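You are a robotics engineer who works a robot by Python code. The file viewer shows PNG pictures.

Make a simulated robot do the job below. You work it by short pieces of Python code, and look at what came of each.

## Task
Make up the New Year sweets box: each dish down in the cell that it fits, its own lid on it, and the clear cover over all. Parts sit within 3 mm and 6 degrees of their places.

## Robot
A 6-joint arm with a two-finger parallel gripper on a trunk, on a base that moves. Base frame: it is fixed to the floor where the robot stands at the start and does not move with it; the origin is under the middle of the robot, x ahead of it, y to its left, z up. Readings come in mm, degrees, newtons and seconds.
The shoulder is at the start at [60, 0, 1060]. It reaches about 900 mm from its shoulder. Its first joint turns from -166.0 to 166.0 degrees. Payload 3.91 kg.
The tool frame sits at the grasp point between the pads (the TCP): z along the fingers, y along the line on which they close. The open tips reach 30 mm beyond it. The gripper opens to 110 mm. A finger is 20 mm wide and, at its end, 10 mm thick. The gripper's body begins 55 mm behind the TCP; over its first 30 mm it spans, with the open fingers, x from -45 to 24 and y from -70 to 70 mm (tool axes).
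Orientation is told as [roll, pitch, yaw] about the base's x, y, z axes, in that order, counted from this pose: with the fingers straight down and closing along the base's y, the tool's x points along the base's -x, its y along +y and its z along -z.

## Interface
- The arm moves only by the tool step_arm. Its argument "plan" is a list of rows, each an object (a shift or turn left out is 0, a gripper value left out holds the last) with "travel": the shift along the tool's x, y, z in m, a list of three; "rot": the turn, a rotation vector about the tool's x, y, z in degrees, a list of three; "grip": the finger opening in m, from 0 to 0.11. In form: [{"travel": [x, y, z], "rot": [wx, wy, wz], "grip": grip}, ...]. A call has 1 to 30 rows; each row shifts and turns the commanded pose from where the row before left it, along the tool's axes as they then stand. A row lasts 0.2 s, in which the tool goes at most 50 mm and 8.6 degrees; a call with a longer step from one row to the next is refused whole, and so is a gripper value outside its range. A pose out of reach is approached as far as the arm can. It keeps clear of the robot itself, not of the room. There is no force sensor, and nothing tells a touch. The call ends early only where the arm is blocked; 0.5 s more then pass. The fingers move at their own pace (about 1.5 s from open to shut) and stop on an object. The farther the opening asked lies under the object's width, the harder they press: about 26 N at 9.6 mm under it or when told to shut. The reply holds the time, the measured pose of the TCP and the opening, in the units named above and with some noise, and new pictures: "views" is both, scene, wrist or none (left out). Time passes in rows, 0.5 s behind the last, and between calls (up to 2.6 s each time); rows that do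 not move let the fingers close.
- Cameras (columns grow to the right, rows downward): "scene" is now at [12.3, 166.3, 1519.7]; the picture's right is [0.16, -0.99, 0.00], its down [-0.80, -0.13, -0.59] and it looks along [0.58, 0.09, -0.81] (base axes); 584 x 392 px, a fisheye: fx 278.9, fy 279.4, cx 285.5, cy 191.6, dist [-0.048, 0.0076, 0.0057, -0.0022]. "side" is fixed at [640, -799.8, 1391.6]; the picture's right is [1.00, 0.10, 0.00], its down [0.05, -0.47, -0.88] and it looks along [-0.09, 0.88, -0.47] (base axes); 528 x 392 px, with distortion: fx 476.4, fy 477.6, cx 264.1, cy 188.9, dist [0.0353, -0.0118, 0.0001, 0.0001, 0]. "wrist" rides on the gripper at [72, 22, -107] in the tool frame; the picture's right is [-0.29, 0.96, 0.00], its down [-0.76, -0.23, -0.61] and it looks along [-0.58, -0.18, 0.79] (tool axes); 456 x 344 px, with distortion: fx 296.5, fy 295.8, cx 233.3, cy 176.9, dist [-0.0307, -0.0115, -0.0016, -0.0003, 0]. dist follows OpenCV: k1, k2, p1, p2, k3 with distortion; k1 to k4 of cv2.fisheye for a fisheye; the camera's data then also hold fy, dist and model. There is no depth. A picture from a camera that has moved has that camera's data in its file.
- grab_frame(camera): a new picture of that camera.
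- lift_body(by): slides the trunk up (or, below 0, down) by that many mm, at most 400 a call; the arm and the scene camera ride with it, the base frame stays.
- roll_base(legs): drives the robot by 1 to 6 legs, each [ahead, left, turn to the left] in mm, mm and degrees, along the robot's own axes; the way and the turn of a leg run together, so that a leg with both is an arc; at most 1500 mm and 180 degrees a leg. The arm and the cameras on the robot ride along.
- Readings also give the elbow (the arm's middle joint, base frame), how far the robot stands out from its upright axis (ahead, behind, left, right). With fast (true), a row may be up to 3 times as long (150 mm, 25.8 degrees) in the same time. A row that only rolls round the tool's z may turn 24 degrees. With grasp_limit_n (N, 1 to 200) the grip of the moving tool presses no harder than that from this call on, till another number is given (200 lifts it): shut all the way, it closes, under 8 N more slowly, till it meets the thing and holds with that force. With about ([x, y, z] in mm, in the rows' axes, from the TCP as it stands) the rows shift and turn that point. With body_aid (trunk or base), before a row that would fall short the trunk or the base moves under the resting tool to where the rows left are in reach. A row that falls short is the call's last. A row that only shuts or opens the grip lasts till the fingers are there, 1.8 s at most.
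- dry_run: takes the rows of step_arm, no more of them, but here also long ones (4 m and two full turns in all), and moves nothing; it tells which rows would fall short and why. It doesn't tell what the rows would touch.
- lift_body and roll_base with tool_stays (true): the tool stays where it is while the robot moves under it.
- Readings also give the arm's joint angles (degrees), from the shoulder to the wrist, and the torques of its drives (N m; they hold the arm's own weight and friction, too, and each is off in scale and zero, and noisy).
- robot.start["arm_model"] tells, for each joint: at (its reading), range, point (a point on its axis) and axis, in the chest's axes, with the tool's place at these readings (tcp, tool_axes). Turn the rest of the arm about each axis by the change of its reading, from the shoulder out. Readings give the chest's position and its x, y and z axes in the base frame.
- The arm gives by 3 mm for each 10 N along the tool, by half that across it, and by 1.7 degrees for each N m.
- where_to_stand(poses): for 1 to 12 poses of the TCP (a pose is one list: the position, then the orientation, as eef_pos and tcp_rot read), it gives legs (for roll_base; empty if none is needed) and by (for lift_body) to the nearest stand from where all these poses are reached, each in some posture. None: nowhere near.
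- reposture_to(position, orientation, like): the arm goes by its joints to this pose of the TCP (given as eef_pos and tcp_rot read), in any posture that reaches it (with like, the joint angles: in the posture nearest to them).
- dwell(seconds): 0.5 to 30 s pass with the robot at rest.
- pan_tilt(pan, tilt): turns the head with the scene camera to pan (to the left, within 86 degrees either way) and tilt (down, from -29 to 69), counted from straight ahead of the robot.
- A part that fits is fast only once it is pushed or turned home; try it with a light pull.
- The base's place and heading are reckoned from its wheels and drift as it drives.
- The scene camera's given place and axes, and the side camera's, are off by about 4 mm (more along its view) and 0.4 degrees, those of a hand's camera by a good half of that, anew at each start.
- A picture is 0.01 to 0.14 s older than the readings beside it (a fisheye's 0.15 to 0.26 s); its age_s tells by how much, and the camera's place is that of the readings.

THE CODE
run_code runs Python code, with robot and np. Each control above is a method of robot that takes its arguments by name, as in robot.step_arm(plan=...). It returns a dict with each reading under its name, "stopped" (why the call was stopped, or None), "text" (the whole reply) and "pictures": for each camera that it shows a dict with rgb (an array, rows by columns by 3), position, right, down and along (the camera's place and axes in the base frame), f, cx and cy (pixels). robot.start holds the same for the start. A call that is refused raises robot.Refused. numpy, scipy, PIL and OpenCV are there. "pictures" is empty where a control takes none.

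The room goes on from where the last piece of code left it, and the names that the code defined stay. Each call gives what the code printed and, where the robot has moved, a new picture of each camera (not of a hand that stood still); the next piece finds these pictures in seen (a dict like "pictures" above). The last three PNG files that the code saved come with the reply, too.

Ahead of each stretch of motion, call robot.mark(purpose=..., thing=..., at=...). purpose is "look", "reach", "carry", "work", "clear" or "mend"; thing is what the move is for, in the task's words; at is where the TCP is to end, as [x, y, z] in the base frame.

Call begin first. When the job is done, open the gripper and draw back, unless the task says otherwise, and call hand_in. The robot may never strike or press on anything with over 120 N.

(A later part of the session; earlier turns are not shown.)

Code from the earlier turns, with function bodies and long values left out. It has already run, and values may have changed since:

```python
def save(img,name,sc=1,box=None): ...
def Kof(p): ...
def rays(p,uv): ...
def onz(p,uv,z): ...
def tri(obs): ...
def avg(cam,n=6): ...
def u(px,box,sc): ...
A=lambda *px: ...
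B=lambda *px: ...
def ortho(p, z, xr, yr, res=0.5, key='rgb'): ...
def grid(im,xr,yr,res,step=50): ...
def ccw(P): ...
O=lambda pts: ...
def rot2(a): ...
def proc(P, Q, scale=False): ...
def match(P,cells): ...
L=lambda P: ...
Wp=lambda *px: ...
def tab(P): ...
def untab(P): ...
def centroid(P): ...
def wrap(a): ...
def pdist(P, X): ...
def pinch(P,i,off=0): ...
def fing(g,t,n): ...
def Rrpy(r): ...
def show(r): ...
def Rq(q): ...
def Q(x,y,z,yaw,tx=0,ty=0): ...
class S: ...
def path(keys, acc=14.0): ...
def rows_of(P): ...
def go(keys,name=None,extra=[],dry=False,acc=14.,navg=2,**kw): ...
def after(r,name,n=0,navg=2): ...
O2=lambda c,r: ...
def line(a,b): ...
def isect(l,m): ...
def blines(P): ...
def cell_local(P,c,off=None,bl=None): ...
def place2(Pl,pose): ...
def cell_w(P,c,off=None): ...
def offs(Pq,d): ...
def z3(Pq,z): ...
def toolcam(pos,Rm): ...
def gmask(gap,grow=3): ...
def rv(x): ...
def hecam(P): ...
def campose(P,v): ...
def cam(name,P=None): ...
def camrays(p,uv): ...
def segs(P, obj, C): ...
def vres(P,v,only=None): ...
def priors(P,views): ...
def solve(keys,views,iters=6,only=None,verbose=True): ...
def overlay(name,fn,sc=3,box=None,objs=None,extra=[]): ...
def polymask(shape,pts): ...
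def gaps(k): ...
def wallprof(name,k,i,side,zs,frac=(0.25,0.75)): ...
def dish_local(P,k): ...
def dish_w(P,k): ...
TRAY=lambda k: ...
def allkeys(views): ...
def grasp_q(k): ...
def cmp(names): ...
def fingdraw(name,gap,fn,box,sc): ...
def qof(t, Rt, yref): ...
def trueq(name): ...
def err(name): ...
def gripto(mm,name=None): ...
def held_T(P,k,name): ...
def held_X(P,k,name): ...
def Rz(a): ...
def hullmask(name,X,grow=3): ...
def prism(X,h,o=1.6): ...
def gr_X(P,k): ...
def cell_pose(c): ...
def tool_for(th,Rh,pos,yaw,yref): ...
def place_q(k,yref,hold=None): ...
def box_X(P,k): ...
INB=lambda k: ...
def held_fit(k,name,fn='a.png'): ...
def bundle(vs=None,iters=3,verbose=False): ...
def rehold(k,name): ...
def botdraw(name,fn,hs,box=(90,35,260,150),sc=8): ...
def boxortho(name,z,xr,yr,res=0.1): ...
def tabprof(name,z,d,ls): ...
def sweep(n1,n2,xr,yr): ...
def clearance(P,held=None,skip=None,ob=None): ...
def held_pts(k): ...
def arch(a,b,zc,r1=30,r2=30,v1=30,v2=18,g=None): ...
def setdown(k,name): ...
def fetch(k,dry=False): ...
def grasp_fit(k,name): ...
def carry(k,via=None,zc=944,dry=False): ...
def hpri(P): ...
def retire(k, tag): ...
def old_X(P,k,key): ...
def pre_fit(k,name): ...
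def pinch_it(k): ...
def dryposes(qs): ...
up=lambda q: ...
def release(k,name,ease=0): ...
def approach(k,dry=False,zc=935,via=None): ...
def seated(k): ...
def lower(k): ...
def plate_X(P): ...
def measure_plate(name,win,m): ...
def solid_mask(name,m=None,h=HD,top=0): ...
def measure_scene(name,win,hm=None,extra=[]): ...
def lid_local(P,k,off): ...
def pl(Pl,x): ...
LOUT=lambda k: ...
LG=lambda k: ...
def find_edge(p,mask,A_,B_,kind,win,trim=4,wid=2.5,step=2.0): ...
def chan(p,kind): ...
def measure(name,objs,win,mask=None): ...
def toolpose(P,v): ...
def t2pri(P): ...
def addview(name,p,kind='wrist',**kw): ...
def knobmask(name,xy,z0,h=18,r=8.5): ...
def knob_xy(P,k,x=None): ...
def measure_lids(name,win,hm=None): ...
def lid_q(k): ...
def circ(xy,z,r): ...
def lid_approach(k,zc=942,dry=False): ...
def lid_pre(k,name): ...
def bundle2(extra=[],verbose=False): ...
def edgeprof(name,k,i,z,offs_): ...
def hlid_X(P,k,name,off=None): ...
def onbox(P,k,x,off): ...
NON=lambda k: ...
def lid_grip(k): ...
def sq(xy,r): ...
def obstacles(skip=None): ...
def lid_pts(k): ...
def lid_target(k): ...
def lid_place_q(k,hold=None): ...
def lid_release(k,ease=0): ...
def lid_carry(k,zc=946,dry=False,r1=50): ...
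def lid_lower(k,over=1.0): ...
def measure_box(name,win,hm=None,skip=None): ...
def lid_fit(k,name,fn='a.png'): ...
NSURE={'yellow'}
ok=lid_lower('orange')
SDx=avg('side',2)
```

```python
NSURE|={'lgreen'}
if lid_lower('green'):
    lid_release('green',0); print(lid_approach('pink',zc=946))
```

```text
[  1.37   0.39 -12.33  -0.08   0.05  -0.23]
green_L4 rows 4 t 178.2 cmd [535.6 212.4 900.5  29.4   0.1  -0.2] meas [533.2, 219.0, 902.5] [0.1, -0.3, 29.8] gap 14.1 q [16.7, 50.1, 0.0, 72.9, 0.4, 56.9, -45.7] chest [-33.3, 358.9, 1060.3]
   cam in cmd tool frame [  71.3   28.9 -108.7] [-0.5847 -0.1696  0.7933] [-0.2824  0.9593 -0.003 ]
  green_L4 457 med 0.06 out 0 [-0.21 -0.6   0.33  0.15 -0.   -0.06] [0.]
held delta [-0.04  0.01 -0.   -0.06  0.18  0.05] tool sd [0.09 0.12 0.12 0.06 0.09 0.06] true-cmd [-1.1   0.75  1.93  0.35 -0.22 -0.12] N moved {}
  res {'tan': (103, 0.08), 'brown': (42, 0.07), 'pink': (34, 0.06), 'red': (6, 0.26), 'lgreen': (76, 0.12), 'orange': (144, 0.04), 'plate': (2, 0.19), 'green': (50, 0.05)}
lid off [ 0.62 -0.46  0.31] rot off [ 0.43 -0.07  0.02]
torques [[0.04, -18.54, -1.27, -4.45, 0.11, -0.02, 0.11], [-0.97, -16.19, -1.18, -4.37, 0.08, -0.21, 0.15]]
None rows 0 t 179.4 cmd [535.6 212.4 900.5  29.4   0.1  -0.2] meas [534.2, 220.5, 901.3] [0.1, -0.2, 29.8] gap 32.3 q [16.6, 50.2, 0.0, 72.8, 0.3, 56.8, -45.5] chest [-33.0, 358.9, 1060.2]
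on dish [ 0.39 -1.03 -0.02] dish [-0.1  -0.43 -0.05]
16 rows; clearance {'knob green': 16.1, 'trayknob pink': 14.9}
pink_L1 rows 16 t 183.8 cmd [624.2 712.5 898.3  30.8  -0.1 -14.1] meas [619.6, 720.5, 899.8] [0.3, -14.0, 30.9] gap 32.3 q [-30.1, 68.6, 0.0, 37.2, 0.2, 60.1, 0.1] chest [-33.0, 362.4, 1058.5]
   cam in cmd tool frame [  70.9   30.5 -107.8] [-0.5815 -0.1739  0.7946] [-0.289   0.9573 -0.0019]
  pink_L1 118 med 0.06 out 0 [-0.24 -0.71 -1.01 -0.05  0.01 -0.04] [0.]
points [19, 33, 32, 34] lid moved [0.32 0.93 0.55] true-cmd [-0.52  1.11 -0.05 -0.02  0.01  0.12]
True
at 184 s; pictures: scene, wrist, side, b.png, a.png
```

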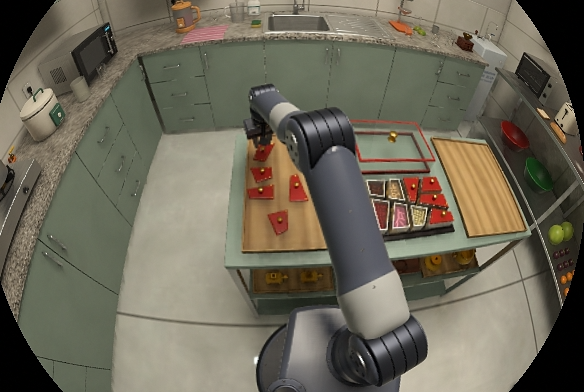

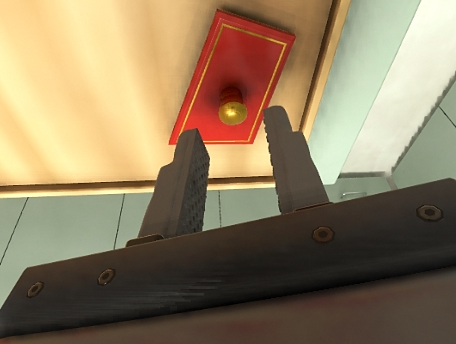

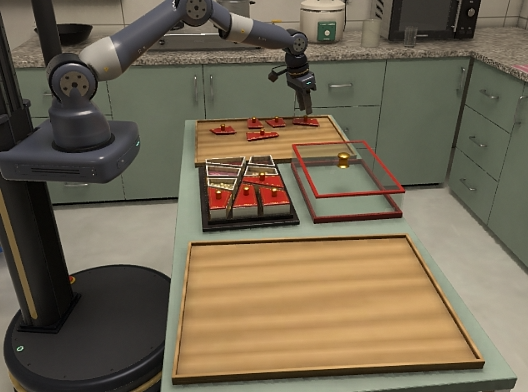

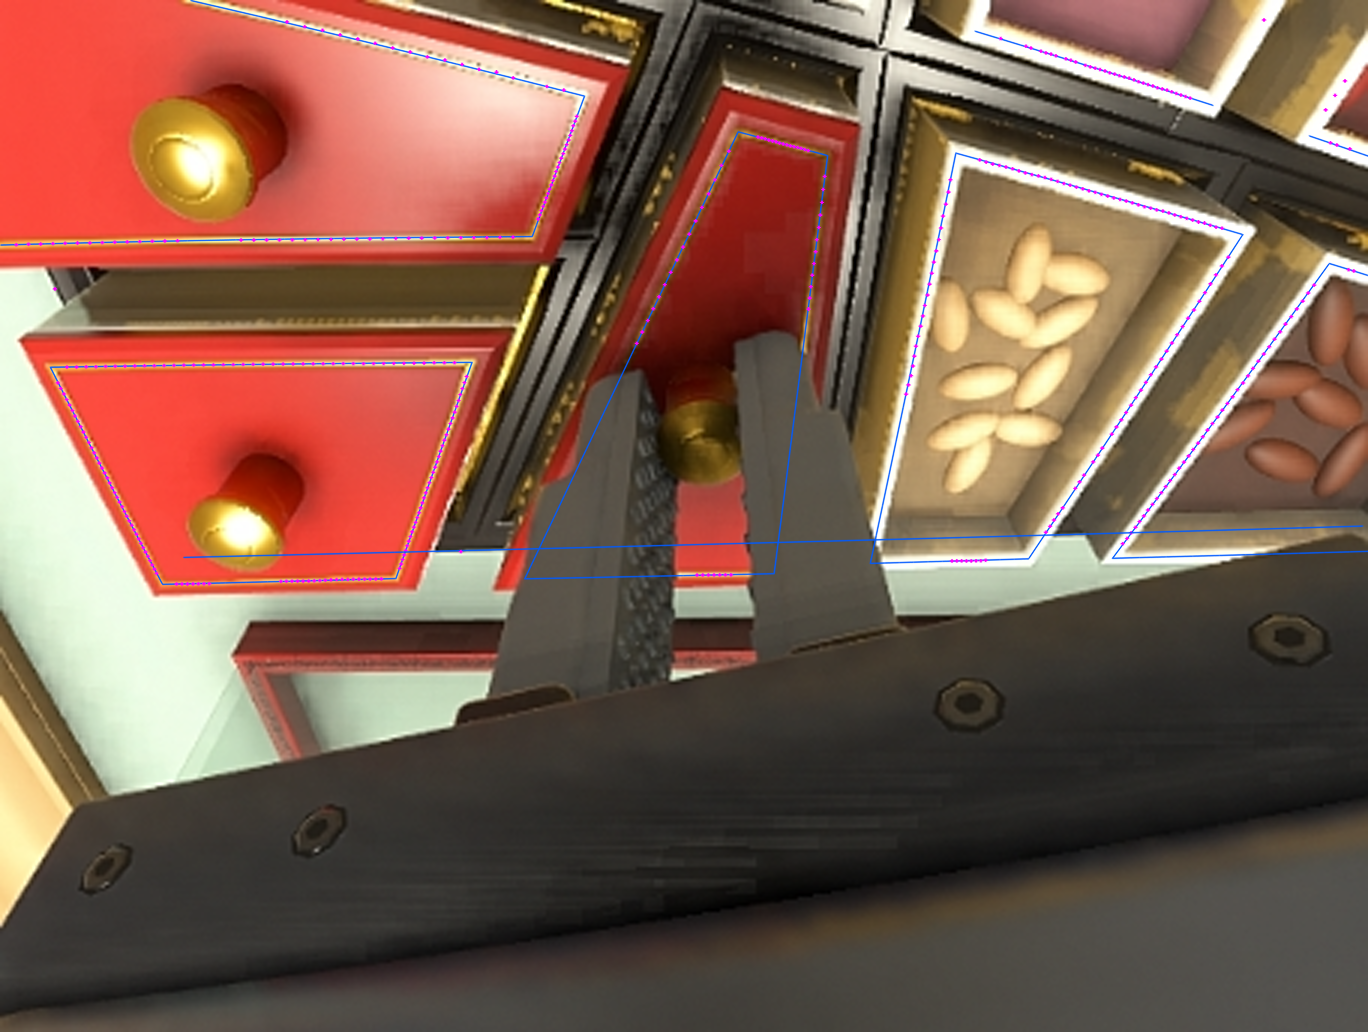

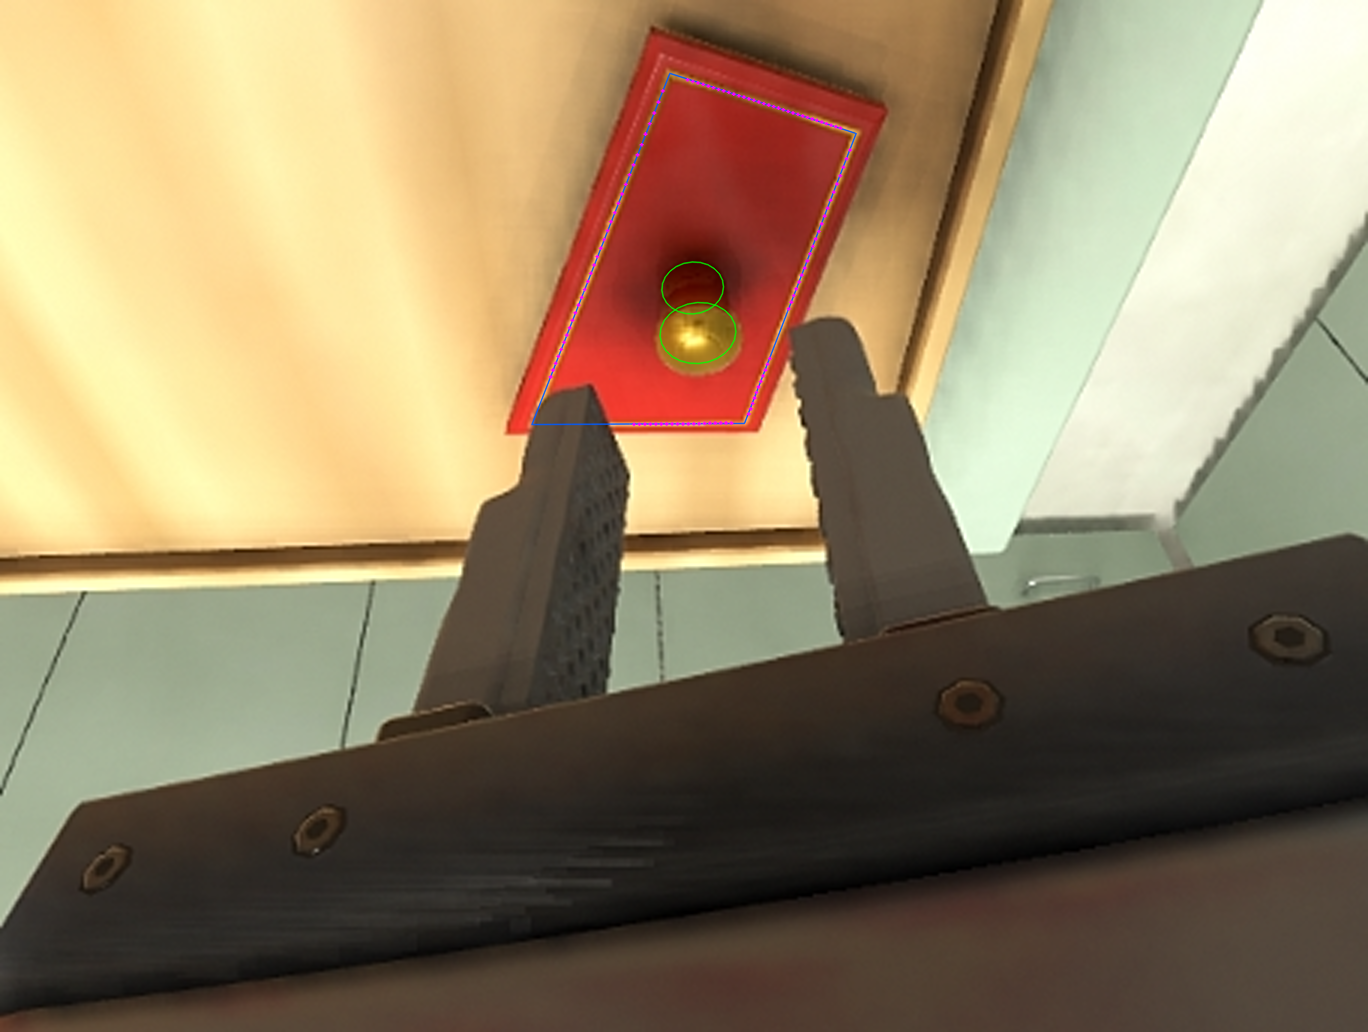

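```python
EB=np.r_[-0.7,1.5,0.7,0.2,0.1,0.1]
if lid_grip('pink'):
    lid_carry('pink',zc=948,r1=45,dry=True); lid_carry('pink',zc=948,r1=45)
```

```text
pink_L2 rows 6 t 185.6 cmd [624.7 713.3 871.6  31.   -0.  -14.1] meas [621.6, 720.2, 873.8] [0.3, -13.9, 30.9] gap 14.6 q [-30.1, 71.1, 0.0, 37.0, 0.2, 58.0, 0.0] chest [-33.0, 362.4, 1058.5]
   cam in cmd tool frame [  70.3   29.9 -107.1] [-0.5777 -0.1736  0.7976] [-0.2909  0.9568 -0.0023]
  pink_L2 85 med 0.06 out 0 [-0.05 -0.    0.34  0.   -0.11 -0.  ] [0.]
lid moved [0.24 0.   0.14] true-cmd [ 0.23  1.47  0.22 -0.07 -0.11  0.25] knob foot in tool [ 3.2 -0.2 37.2] points [7, 17, 36, 25] [-0.31, -23.07, -1.4, -5.86, 0.06, -0.21, 0.15]
27 rows; clearance {'red': 16.9, 'tan': 13.7, 'pink': 5.0, 'green': 15.7, 'lotus': 13.3}
not run
27 every row is in reach
27 rows; clearance {'red': 16.9, 'tan': 13.7, 'pink': 5.0, 'green': 15.7, 'lotus': 13.3}
pink_L3 rows 27 t 191.5 cmd [ 436.9  260.7  915.7 -145.6   -0.2  -14. ] meas [434.3, 267.2, 917.1] [0.4, -14.1, -145.5] gap 14.6 q [9.0, 40.8, 0.0, 89.3, -11.3, 60.6, 143.9] chest [-34.0, 360.7, 1060.5]
   cam in cmd tool frame [  75.    13.5 -107.8] [-0.5853 -0.1717  0.7924] [-0.2877  0.9577 -0.0049]
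  pink_L3 422 med 0.07 out 0 [ 0.83 -0.61 -0.23 -0.08 -0.16  0.02] [0.]
held delta [ 0.13  0.06 -0.01 -0.26  0.34  0.03] tool sd [0.11 0.09 0.08 0.06 0.09 0.06] true-cmd [ 0.86  1.84 -0.14  0.12 -0.22 -0.07] N moved {}
  res {'lotus': (96, 0.08), 'red': (93, 0.11), 'yellow': (73, 0.06), 'lgreen': (41, 0.07), 'green': (22, 0.03), 'plate': (7, 0.28), 'pink': (85, 0.04), 'tan': (5, 0.01)}
lid off [ 1.82  0.13 11.64] rot off [-0.38 -0.47 -0.01]
at 191 s; pictures: scene, wrist, side, b.png, a.png
```

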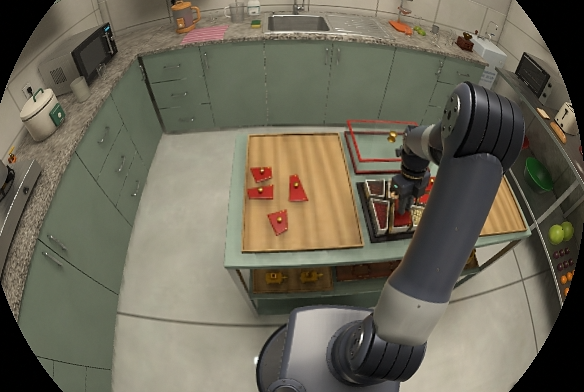

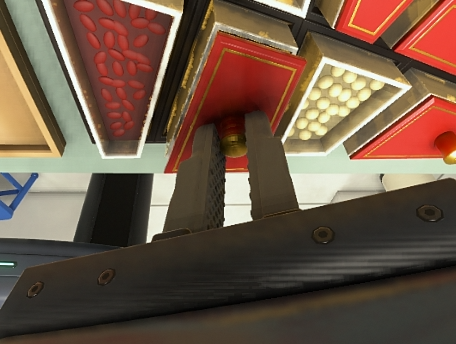

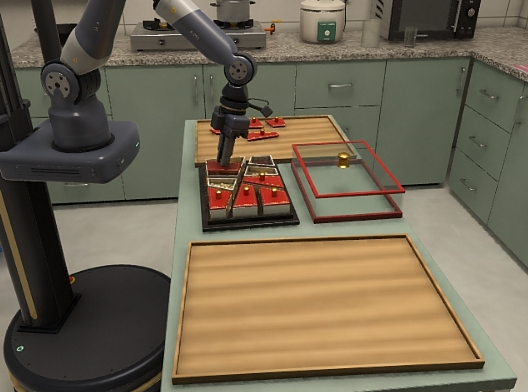

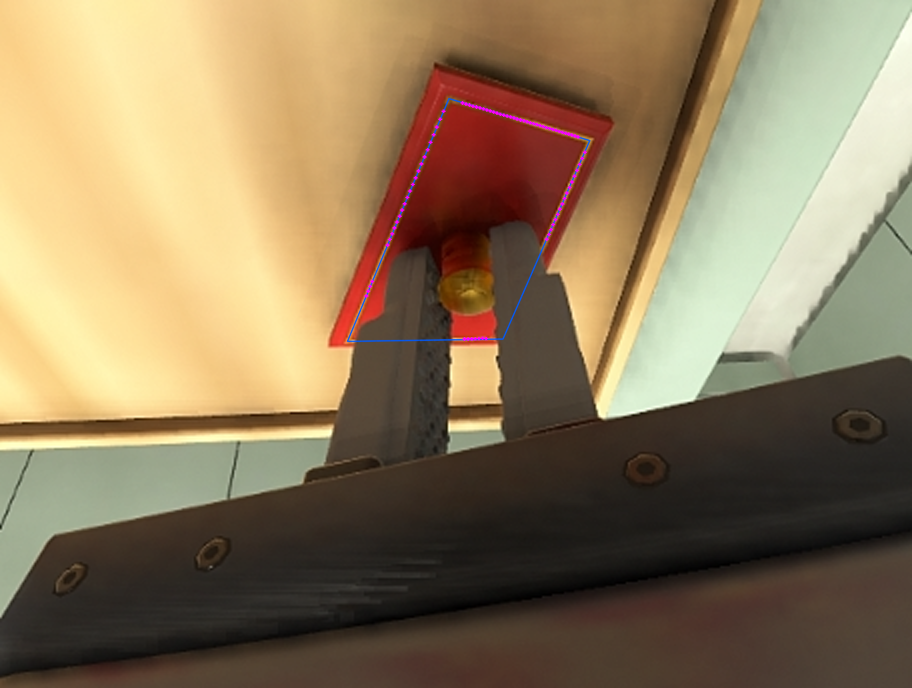

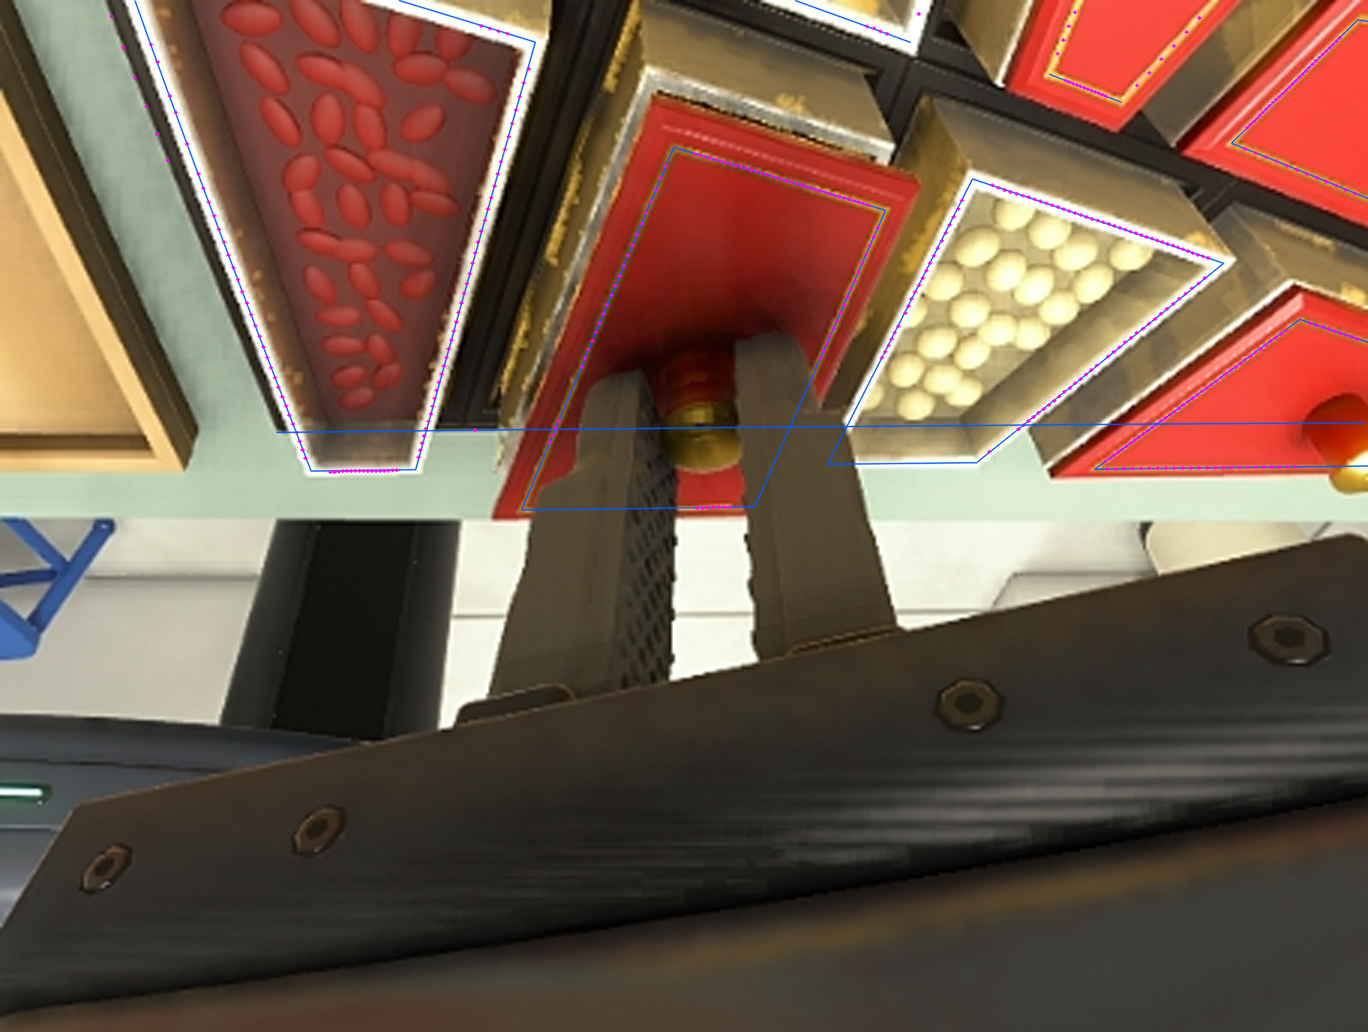

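```python
if lid_lower('pink'):
    lid_release('pink',0)
    print(lid_approach('red',zc=946))
```

```text
[ -1.52  -0.37 -12.15   0.08   0.58  -0.17]
pink_L4 rows 4 t 193.0 cmd [ 435.3  260.3  902.5 -145.5    0.3  -14.1] meas [433.6, 268.1, 905.4] [-0.3, -14.2, -145.1] gap 14.7 q [9.4, 42.1, 0.0, 89.6, -11.0, 59.5, 143.3] chest [-34.1, 360.7, 1060.5]
   cam in cmd tool frame [  72.8   13.3 -108.8] [-0.585  -0.1712  0.7928] [-0.2843  0.9587 -0.0026]
  pink_L4 380 med 0.06 out 0 [ 1.9  -0.02  0.18 -0.03 -0.15 -0.07] [0.]
held delta [ 0.13  0.07 -0.04 -0.28  0.7   0.92] tool sd [0.08 0.08 0.08 0.06 0.08 0.05] true-cmd [ 0.3   1.46  1.86  0.22 -0.01  0.02] N moved {}
  res {'lotus': (72, 0.08), 'red': (97, 0.12), 'yellow': (65, 0.04), 'lgreen': (25, 0.03), 'green': (24, 0.04), 'plate': (1, 0.05), 'pink': (85, 0.03), 'tan': (11, 0.06)}
lid off [-0.46 -0.22  0.54] rot off [ 0.23 -0.38 -0.78]
torques [[-0.56, -15.78, -1.25, -3.73, -0.1, 0.24, 0.12], [-0.63, -14.8, -1.23, -2.81, 0.0, 0.21, 0.19]]
None rows 0 t 193.9 cmd [ 435.3  260.3  902.5 -145.5    0.3  -14.1] meas [431.5, 267.1, 903.6] [-0.2, -14.3, -145.2] gap 32.6 q [9.4, 42.2, 0.0, 89.6, -11.1, 59.3, 143.4] chest [-34.1, 360.7, 1060.5]
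on dish [ 0.04 -0.35 -0.68] dish [ 0.55 -0.26  0.1 ]
12 rows; clearance {'knob pink': 16.5, 'trayknob red': 14.7}
red_L1 rows 12 t 196.8 cmd [ 497.6  580.4  896.9 -115.2   -0.1   -0.1] meas [494.8, 587.5, 897.8] [-0.1, -0.2, -114.9] gap 32.6 q [-25.0, 49.7, 0.0, 74.6, -0.1, 55.8, 140.9] chest [-32.7, 360.8, 1059.9]
   cam in cmd tool frame [  76.8   13.5 -106.8] [-0.5836 -0.175   0.7929] [-0.285   0.9585  0.0019]
  red_L1 241 med 0.05 out 0 [ 0.95 -0.13  0.31 -0.05 -0.02 -0.03] [0.]
points [15, 31, 9, 32] lid moved [-0.54  0.46  0.06] true-cmd [-1.4   1.78  0.17  0.22  0.18 -0.02]
True
at 197 s; pictures: scene, wrist, side, b.png, a.png
```

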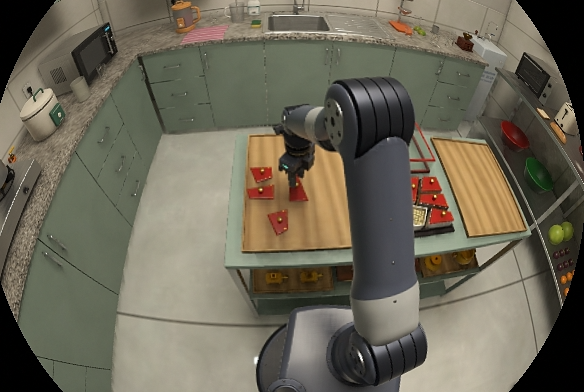

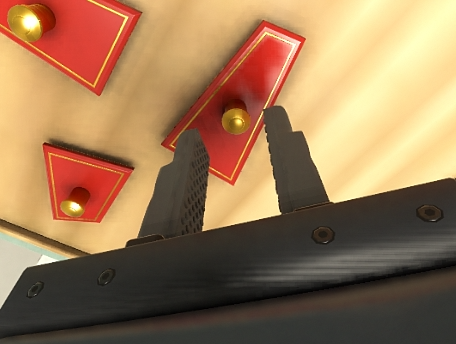

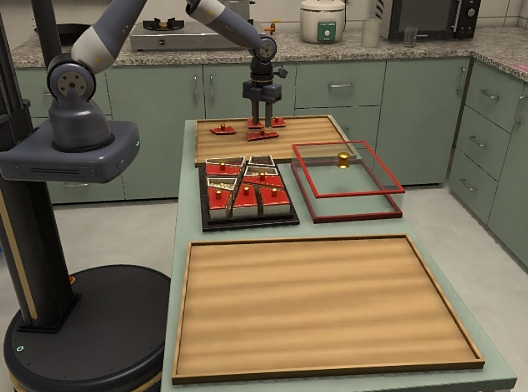

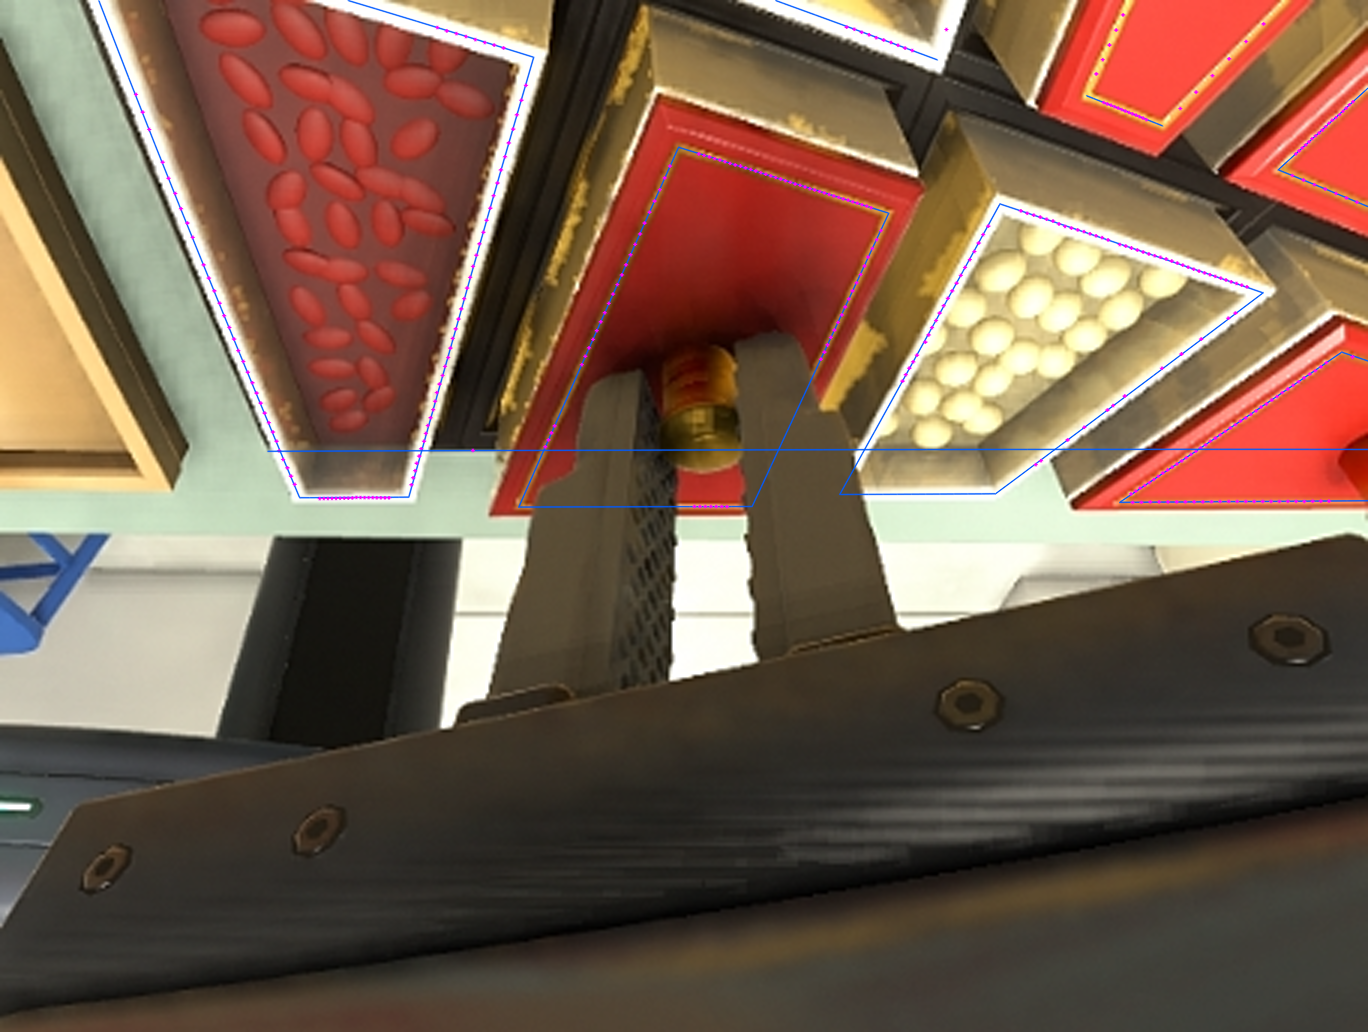

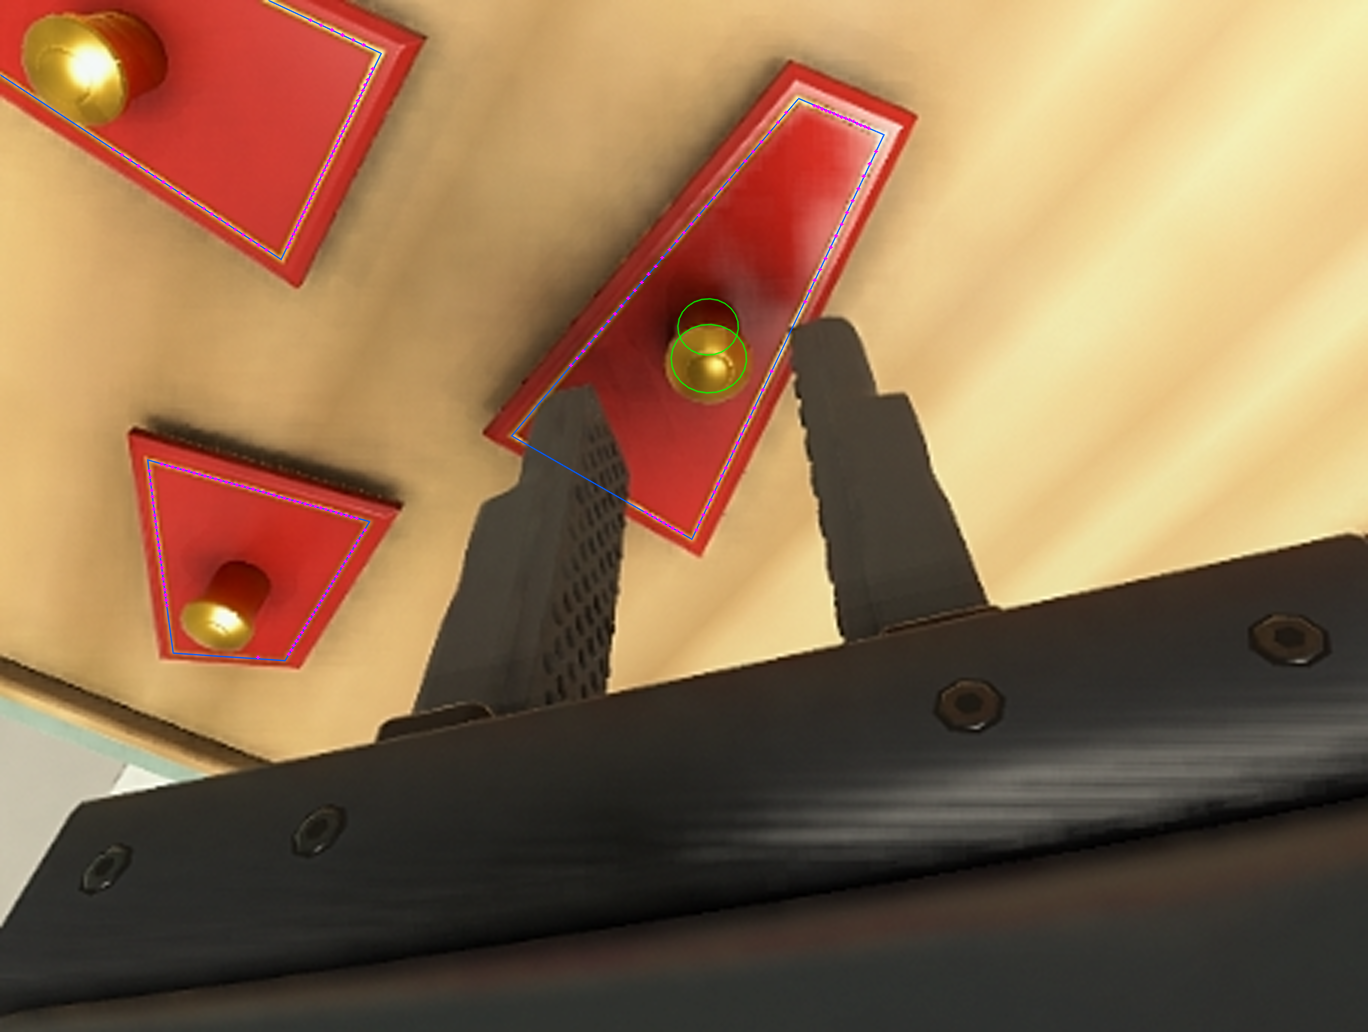

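```python
if lid_grip('red'):
    lid_carry('red',zc=948,r1=45)
```

```text
red_L2 rows 6 t 198.6 cmd [ 497.9  580.3  870.  -115.2   -0.2   -0. ] meas [494.3, 587.3, 871.1] [0.4, -0.1, -114.9] gap 14.4 q [-24.9, 52.4, 0.0, 75.2, -0.3, 52.1, 141.1] chest [-32.7, 360.8, 1059.9]
   cam in cmd tool frame [  77.2   12.6 -106.9] [-0.5829 -0.1706  0.7945] [-0.2849  0.9585 -0.0032]
  red_L2 130 med 0.04 out 0 [ 1.31 -0.9   0.03 -0.03  0.   -0.07] [0.]
lid moved [-0.2   0.11 -0.02] true-cmd [-1.11  1.61 -0.21  0.19 -0.11  0.04] knob foot in tool [-0.1 -0.3 34.9] points [17, 22, 0, 20] [-0.37, -18.22, -1.25, -4.25, 0.06, 0.06, 0.14]
26 rows; clearance {'tan': 13.9, 'brown': 14.2, 'pink': 13.0, 'red': 5.0}
red_L3 rows 26 t 204.5 cmd [425.5 317.6 913.6  51.7  -0.4  -0.1] meas [422.5, 325.2, 916.4] [0.4, -0.1, 52.0] gap 14.4 q [6.4, 34.2, 0.0, 100.2, 0.4, 45.9, -57.6] chest [-33.7, 361.7, 1060.1]
   cam in cmd tool frame [  67.5   28.4 -108. ] [-0.5819 -0.1741  0.7943] [-0.285   0.9585  0.0012]
  red_L3 443 med 0.09 out 0 [-0.85 -0.95  0.61  0.05 -0.02  0.  ] [0.]
held delta [-0.06 -0.03  0.01  0.02  0.07  0.09] tool sd [0.15 0.18 0.18 0.11 0.07 0.05] true-cmd [-0.99  1.11  1.42  0.25  0.09  0.05] N moved {'green': [0.2, 0.1, 0.1], 'pink': [-0.3, -0.2, 0.0]}
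  res {'tan': (140, 0.11), 'lotus': (40, 0.09), 'brown': (22, 0.3), 'green': (62, 0.04), 'pink': (114, 0.12), 'plate': (6, 0.51), 'red': (59, 0.03)}
lid off [-0.22 -0.36 13.21] rot off [-0.03  0.   -0.04]
at 204 s; pictures: scene, wrist, side, b.png, a.png
```

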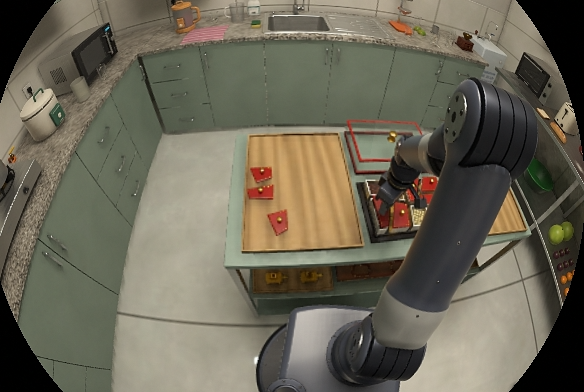

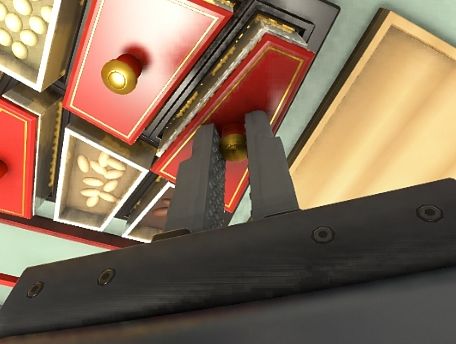

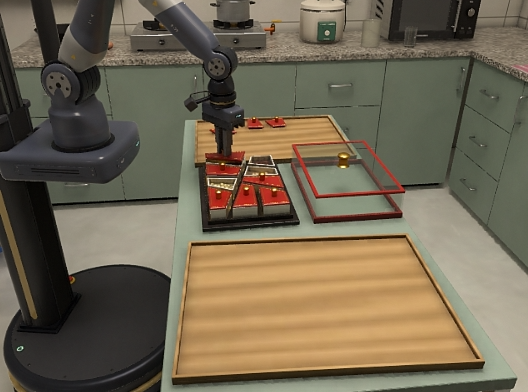

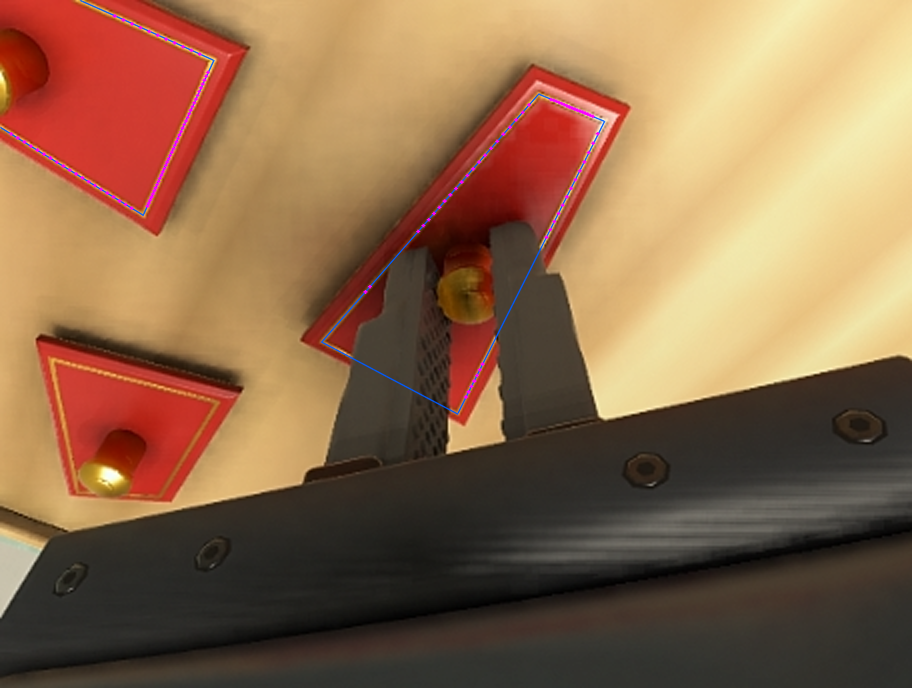

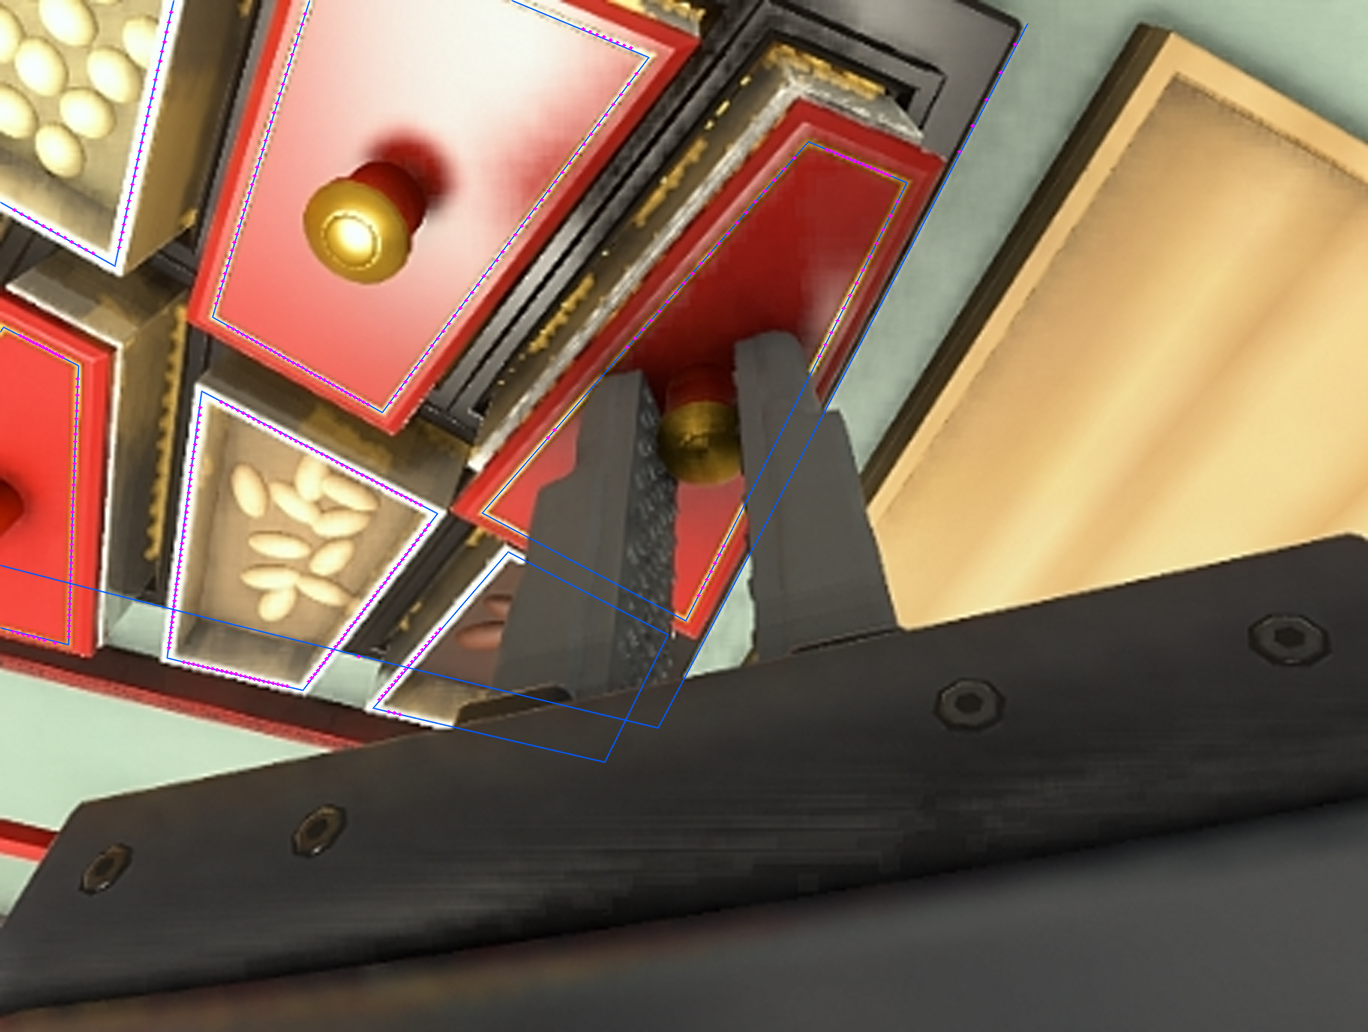

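```python
if lid_lower('red'):
    lid_release('red',0)
    print(lid_approach('brown',zc=946))
```

```text
[  0.22   0.33 -12.9    0.04  -0.02  -0.03]
red_L4 rows 4 t 205.5 cmd [425.7 317.9 899.7  51.7  -0.4  -0.1] meas [423.4, 325.3, 903.3] [0.4, -0.1, 52.0] gap 14.4 q [6.3, 35.9, 0.0, 100.5, 0.4, 43.8, -57.5] chest [-33.8, 361.7, 1060.3]
   cam in cmd tool frame [  68.7   29.4 -109.4] [-0.5828 -0.1734  0.7939] [-0.2847  0.9586  0.0004]
  red_L4 427 med 0.08 out 0 [ 0.39 -0.56  0.47  0.1  -0.02 -0.06] [0.]
held delta [-0.05 -0.03  0.01  0.02  0.12  0.12] tool sd [0.15 0.15 0.13 0.11 0.06 0.05] true-cmd [-1.28  1.33  2.78  0.21  0.03 -0.05] N moved {}
  res {'tan': (140, 0.09), 'lotus': (34, 0.06), 'brown': (14, 0.25), 'green': (46, 0.03), 'pink': (117, 0.14), 'plate': (17, 0.19), 'red': (59, 0.02)}
lid off [-0.29  0.27  0.67] rot off [ 0.09  0.02 -0.06]
torques [[-0.46, -13.35, -1.26, -3.32, 0.0, 0.06, 0.13], [-0.44, -10.59, -1.29, -1.85, 0.13, 0.06, 0.1]]
None rows 0 t 206.3 cmd [425.7 317.9 899.7  51.7  -0.4  -0.1] meas [423.4, 326.5, 901.6] [0.4, 0.0, 52.0] gap 32.7 q [6.2, 36.1, 0.0, 100.6, 0.3, 43.6, -57.4] chest [-33.7, 361.7, 1060.1]
on dish [ 0.39  0.7  -0.23] dish [ 0.61  0.36 -0.17]
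14 rows; clearance {'knob red': 14.8, 'trayknob brown': 14.7}
brown_L1 rows 14 t 209.9 cmd [533.5 694.9 896.9  69.8  -0.1  -0.1] meas [531.8, 704.0, 899.0] [0.3, 0.0, 69.7] gap 32.7 q [-33.0, 62.0, 0.0, 49.7, 0.3, 68.3, -35.7] chest [-32.4, 361.2, 1060.8]
   cam in cmd tool frame [  65.    28.2 -107.3] [-0.5803 -0.1769  0.7949] [-0.2945  0.9557 -0.0023]
  brown_L1 191 med 0.03 out 0 [-0.04 -0.85 -0.18 -0.03 -0.02 -0.06] [0.]
points [32, 33, 13, 40] lid moved [-0.44  0.84  1.06] true-cmd [ 0.01  1.75 -0.02 -0.37 -0.08  0.12]
True
at 210 s; pictures: scene, wrist, side, b.png, a.png
```

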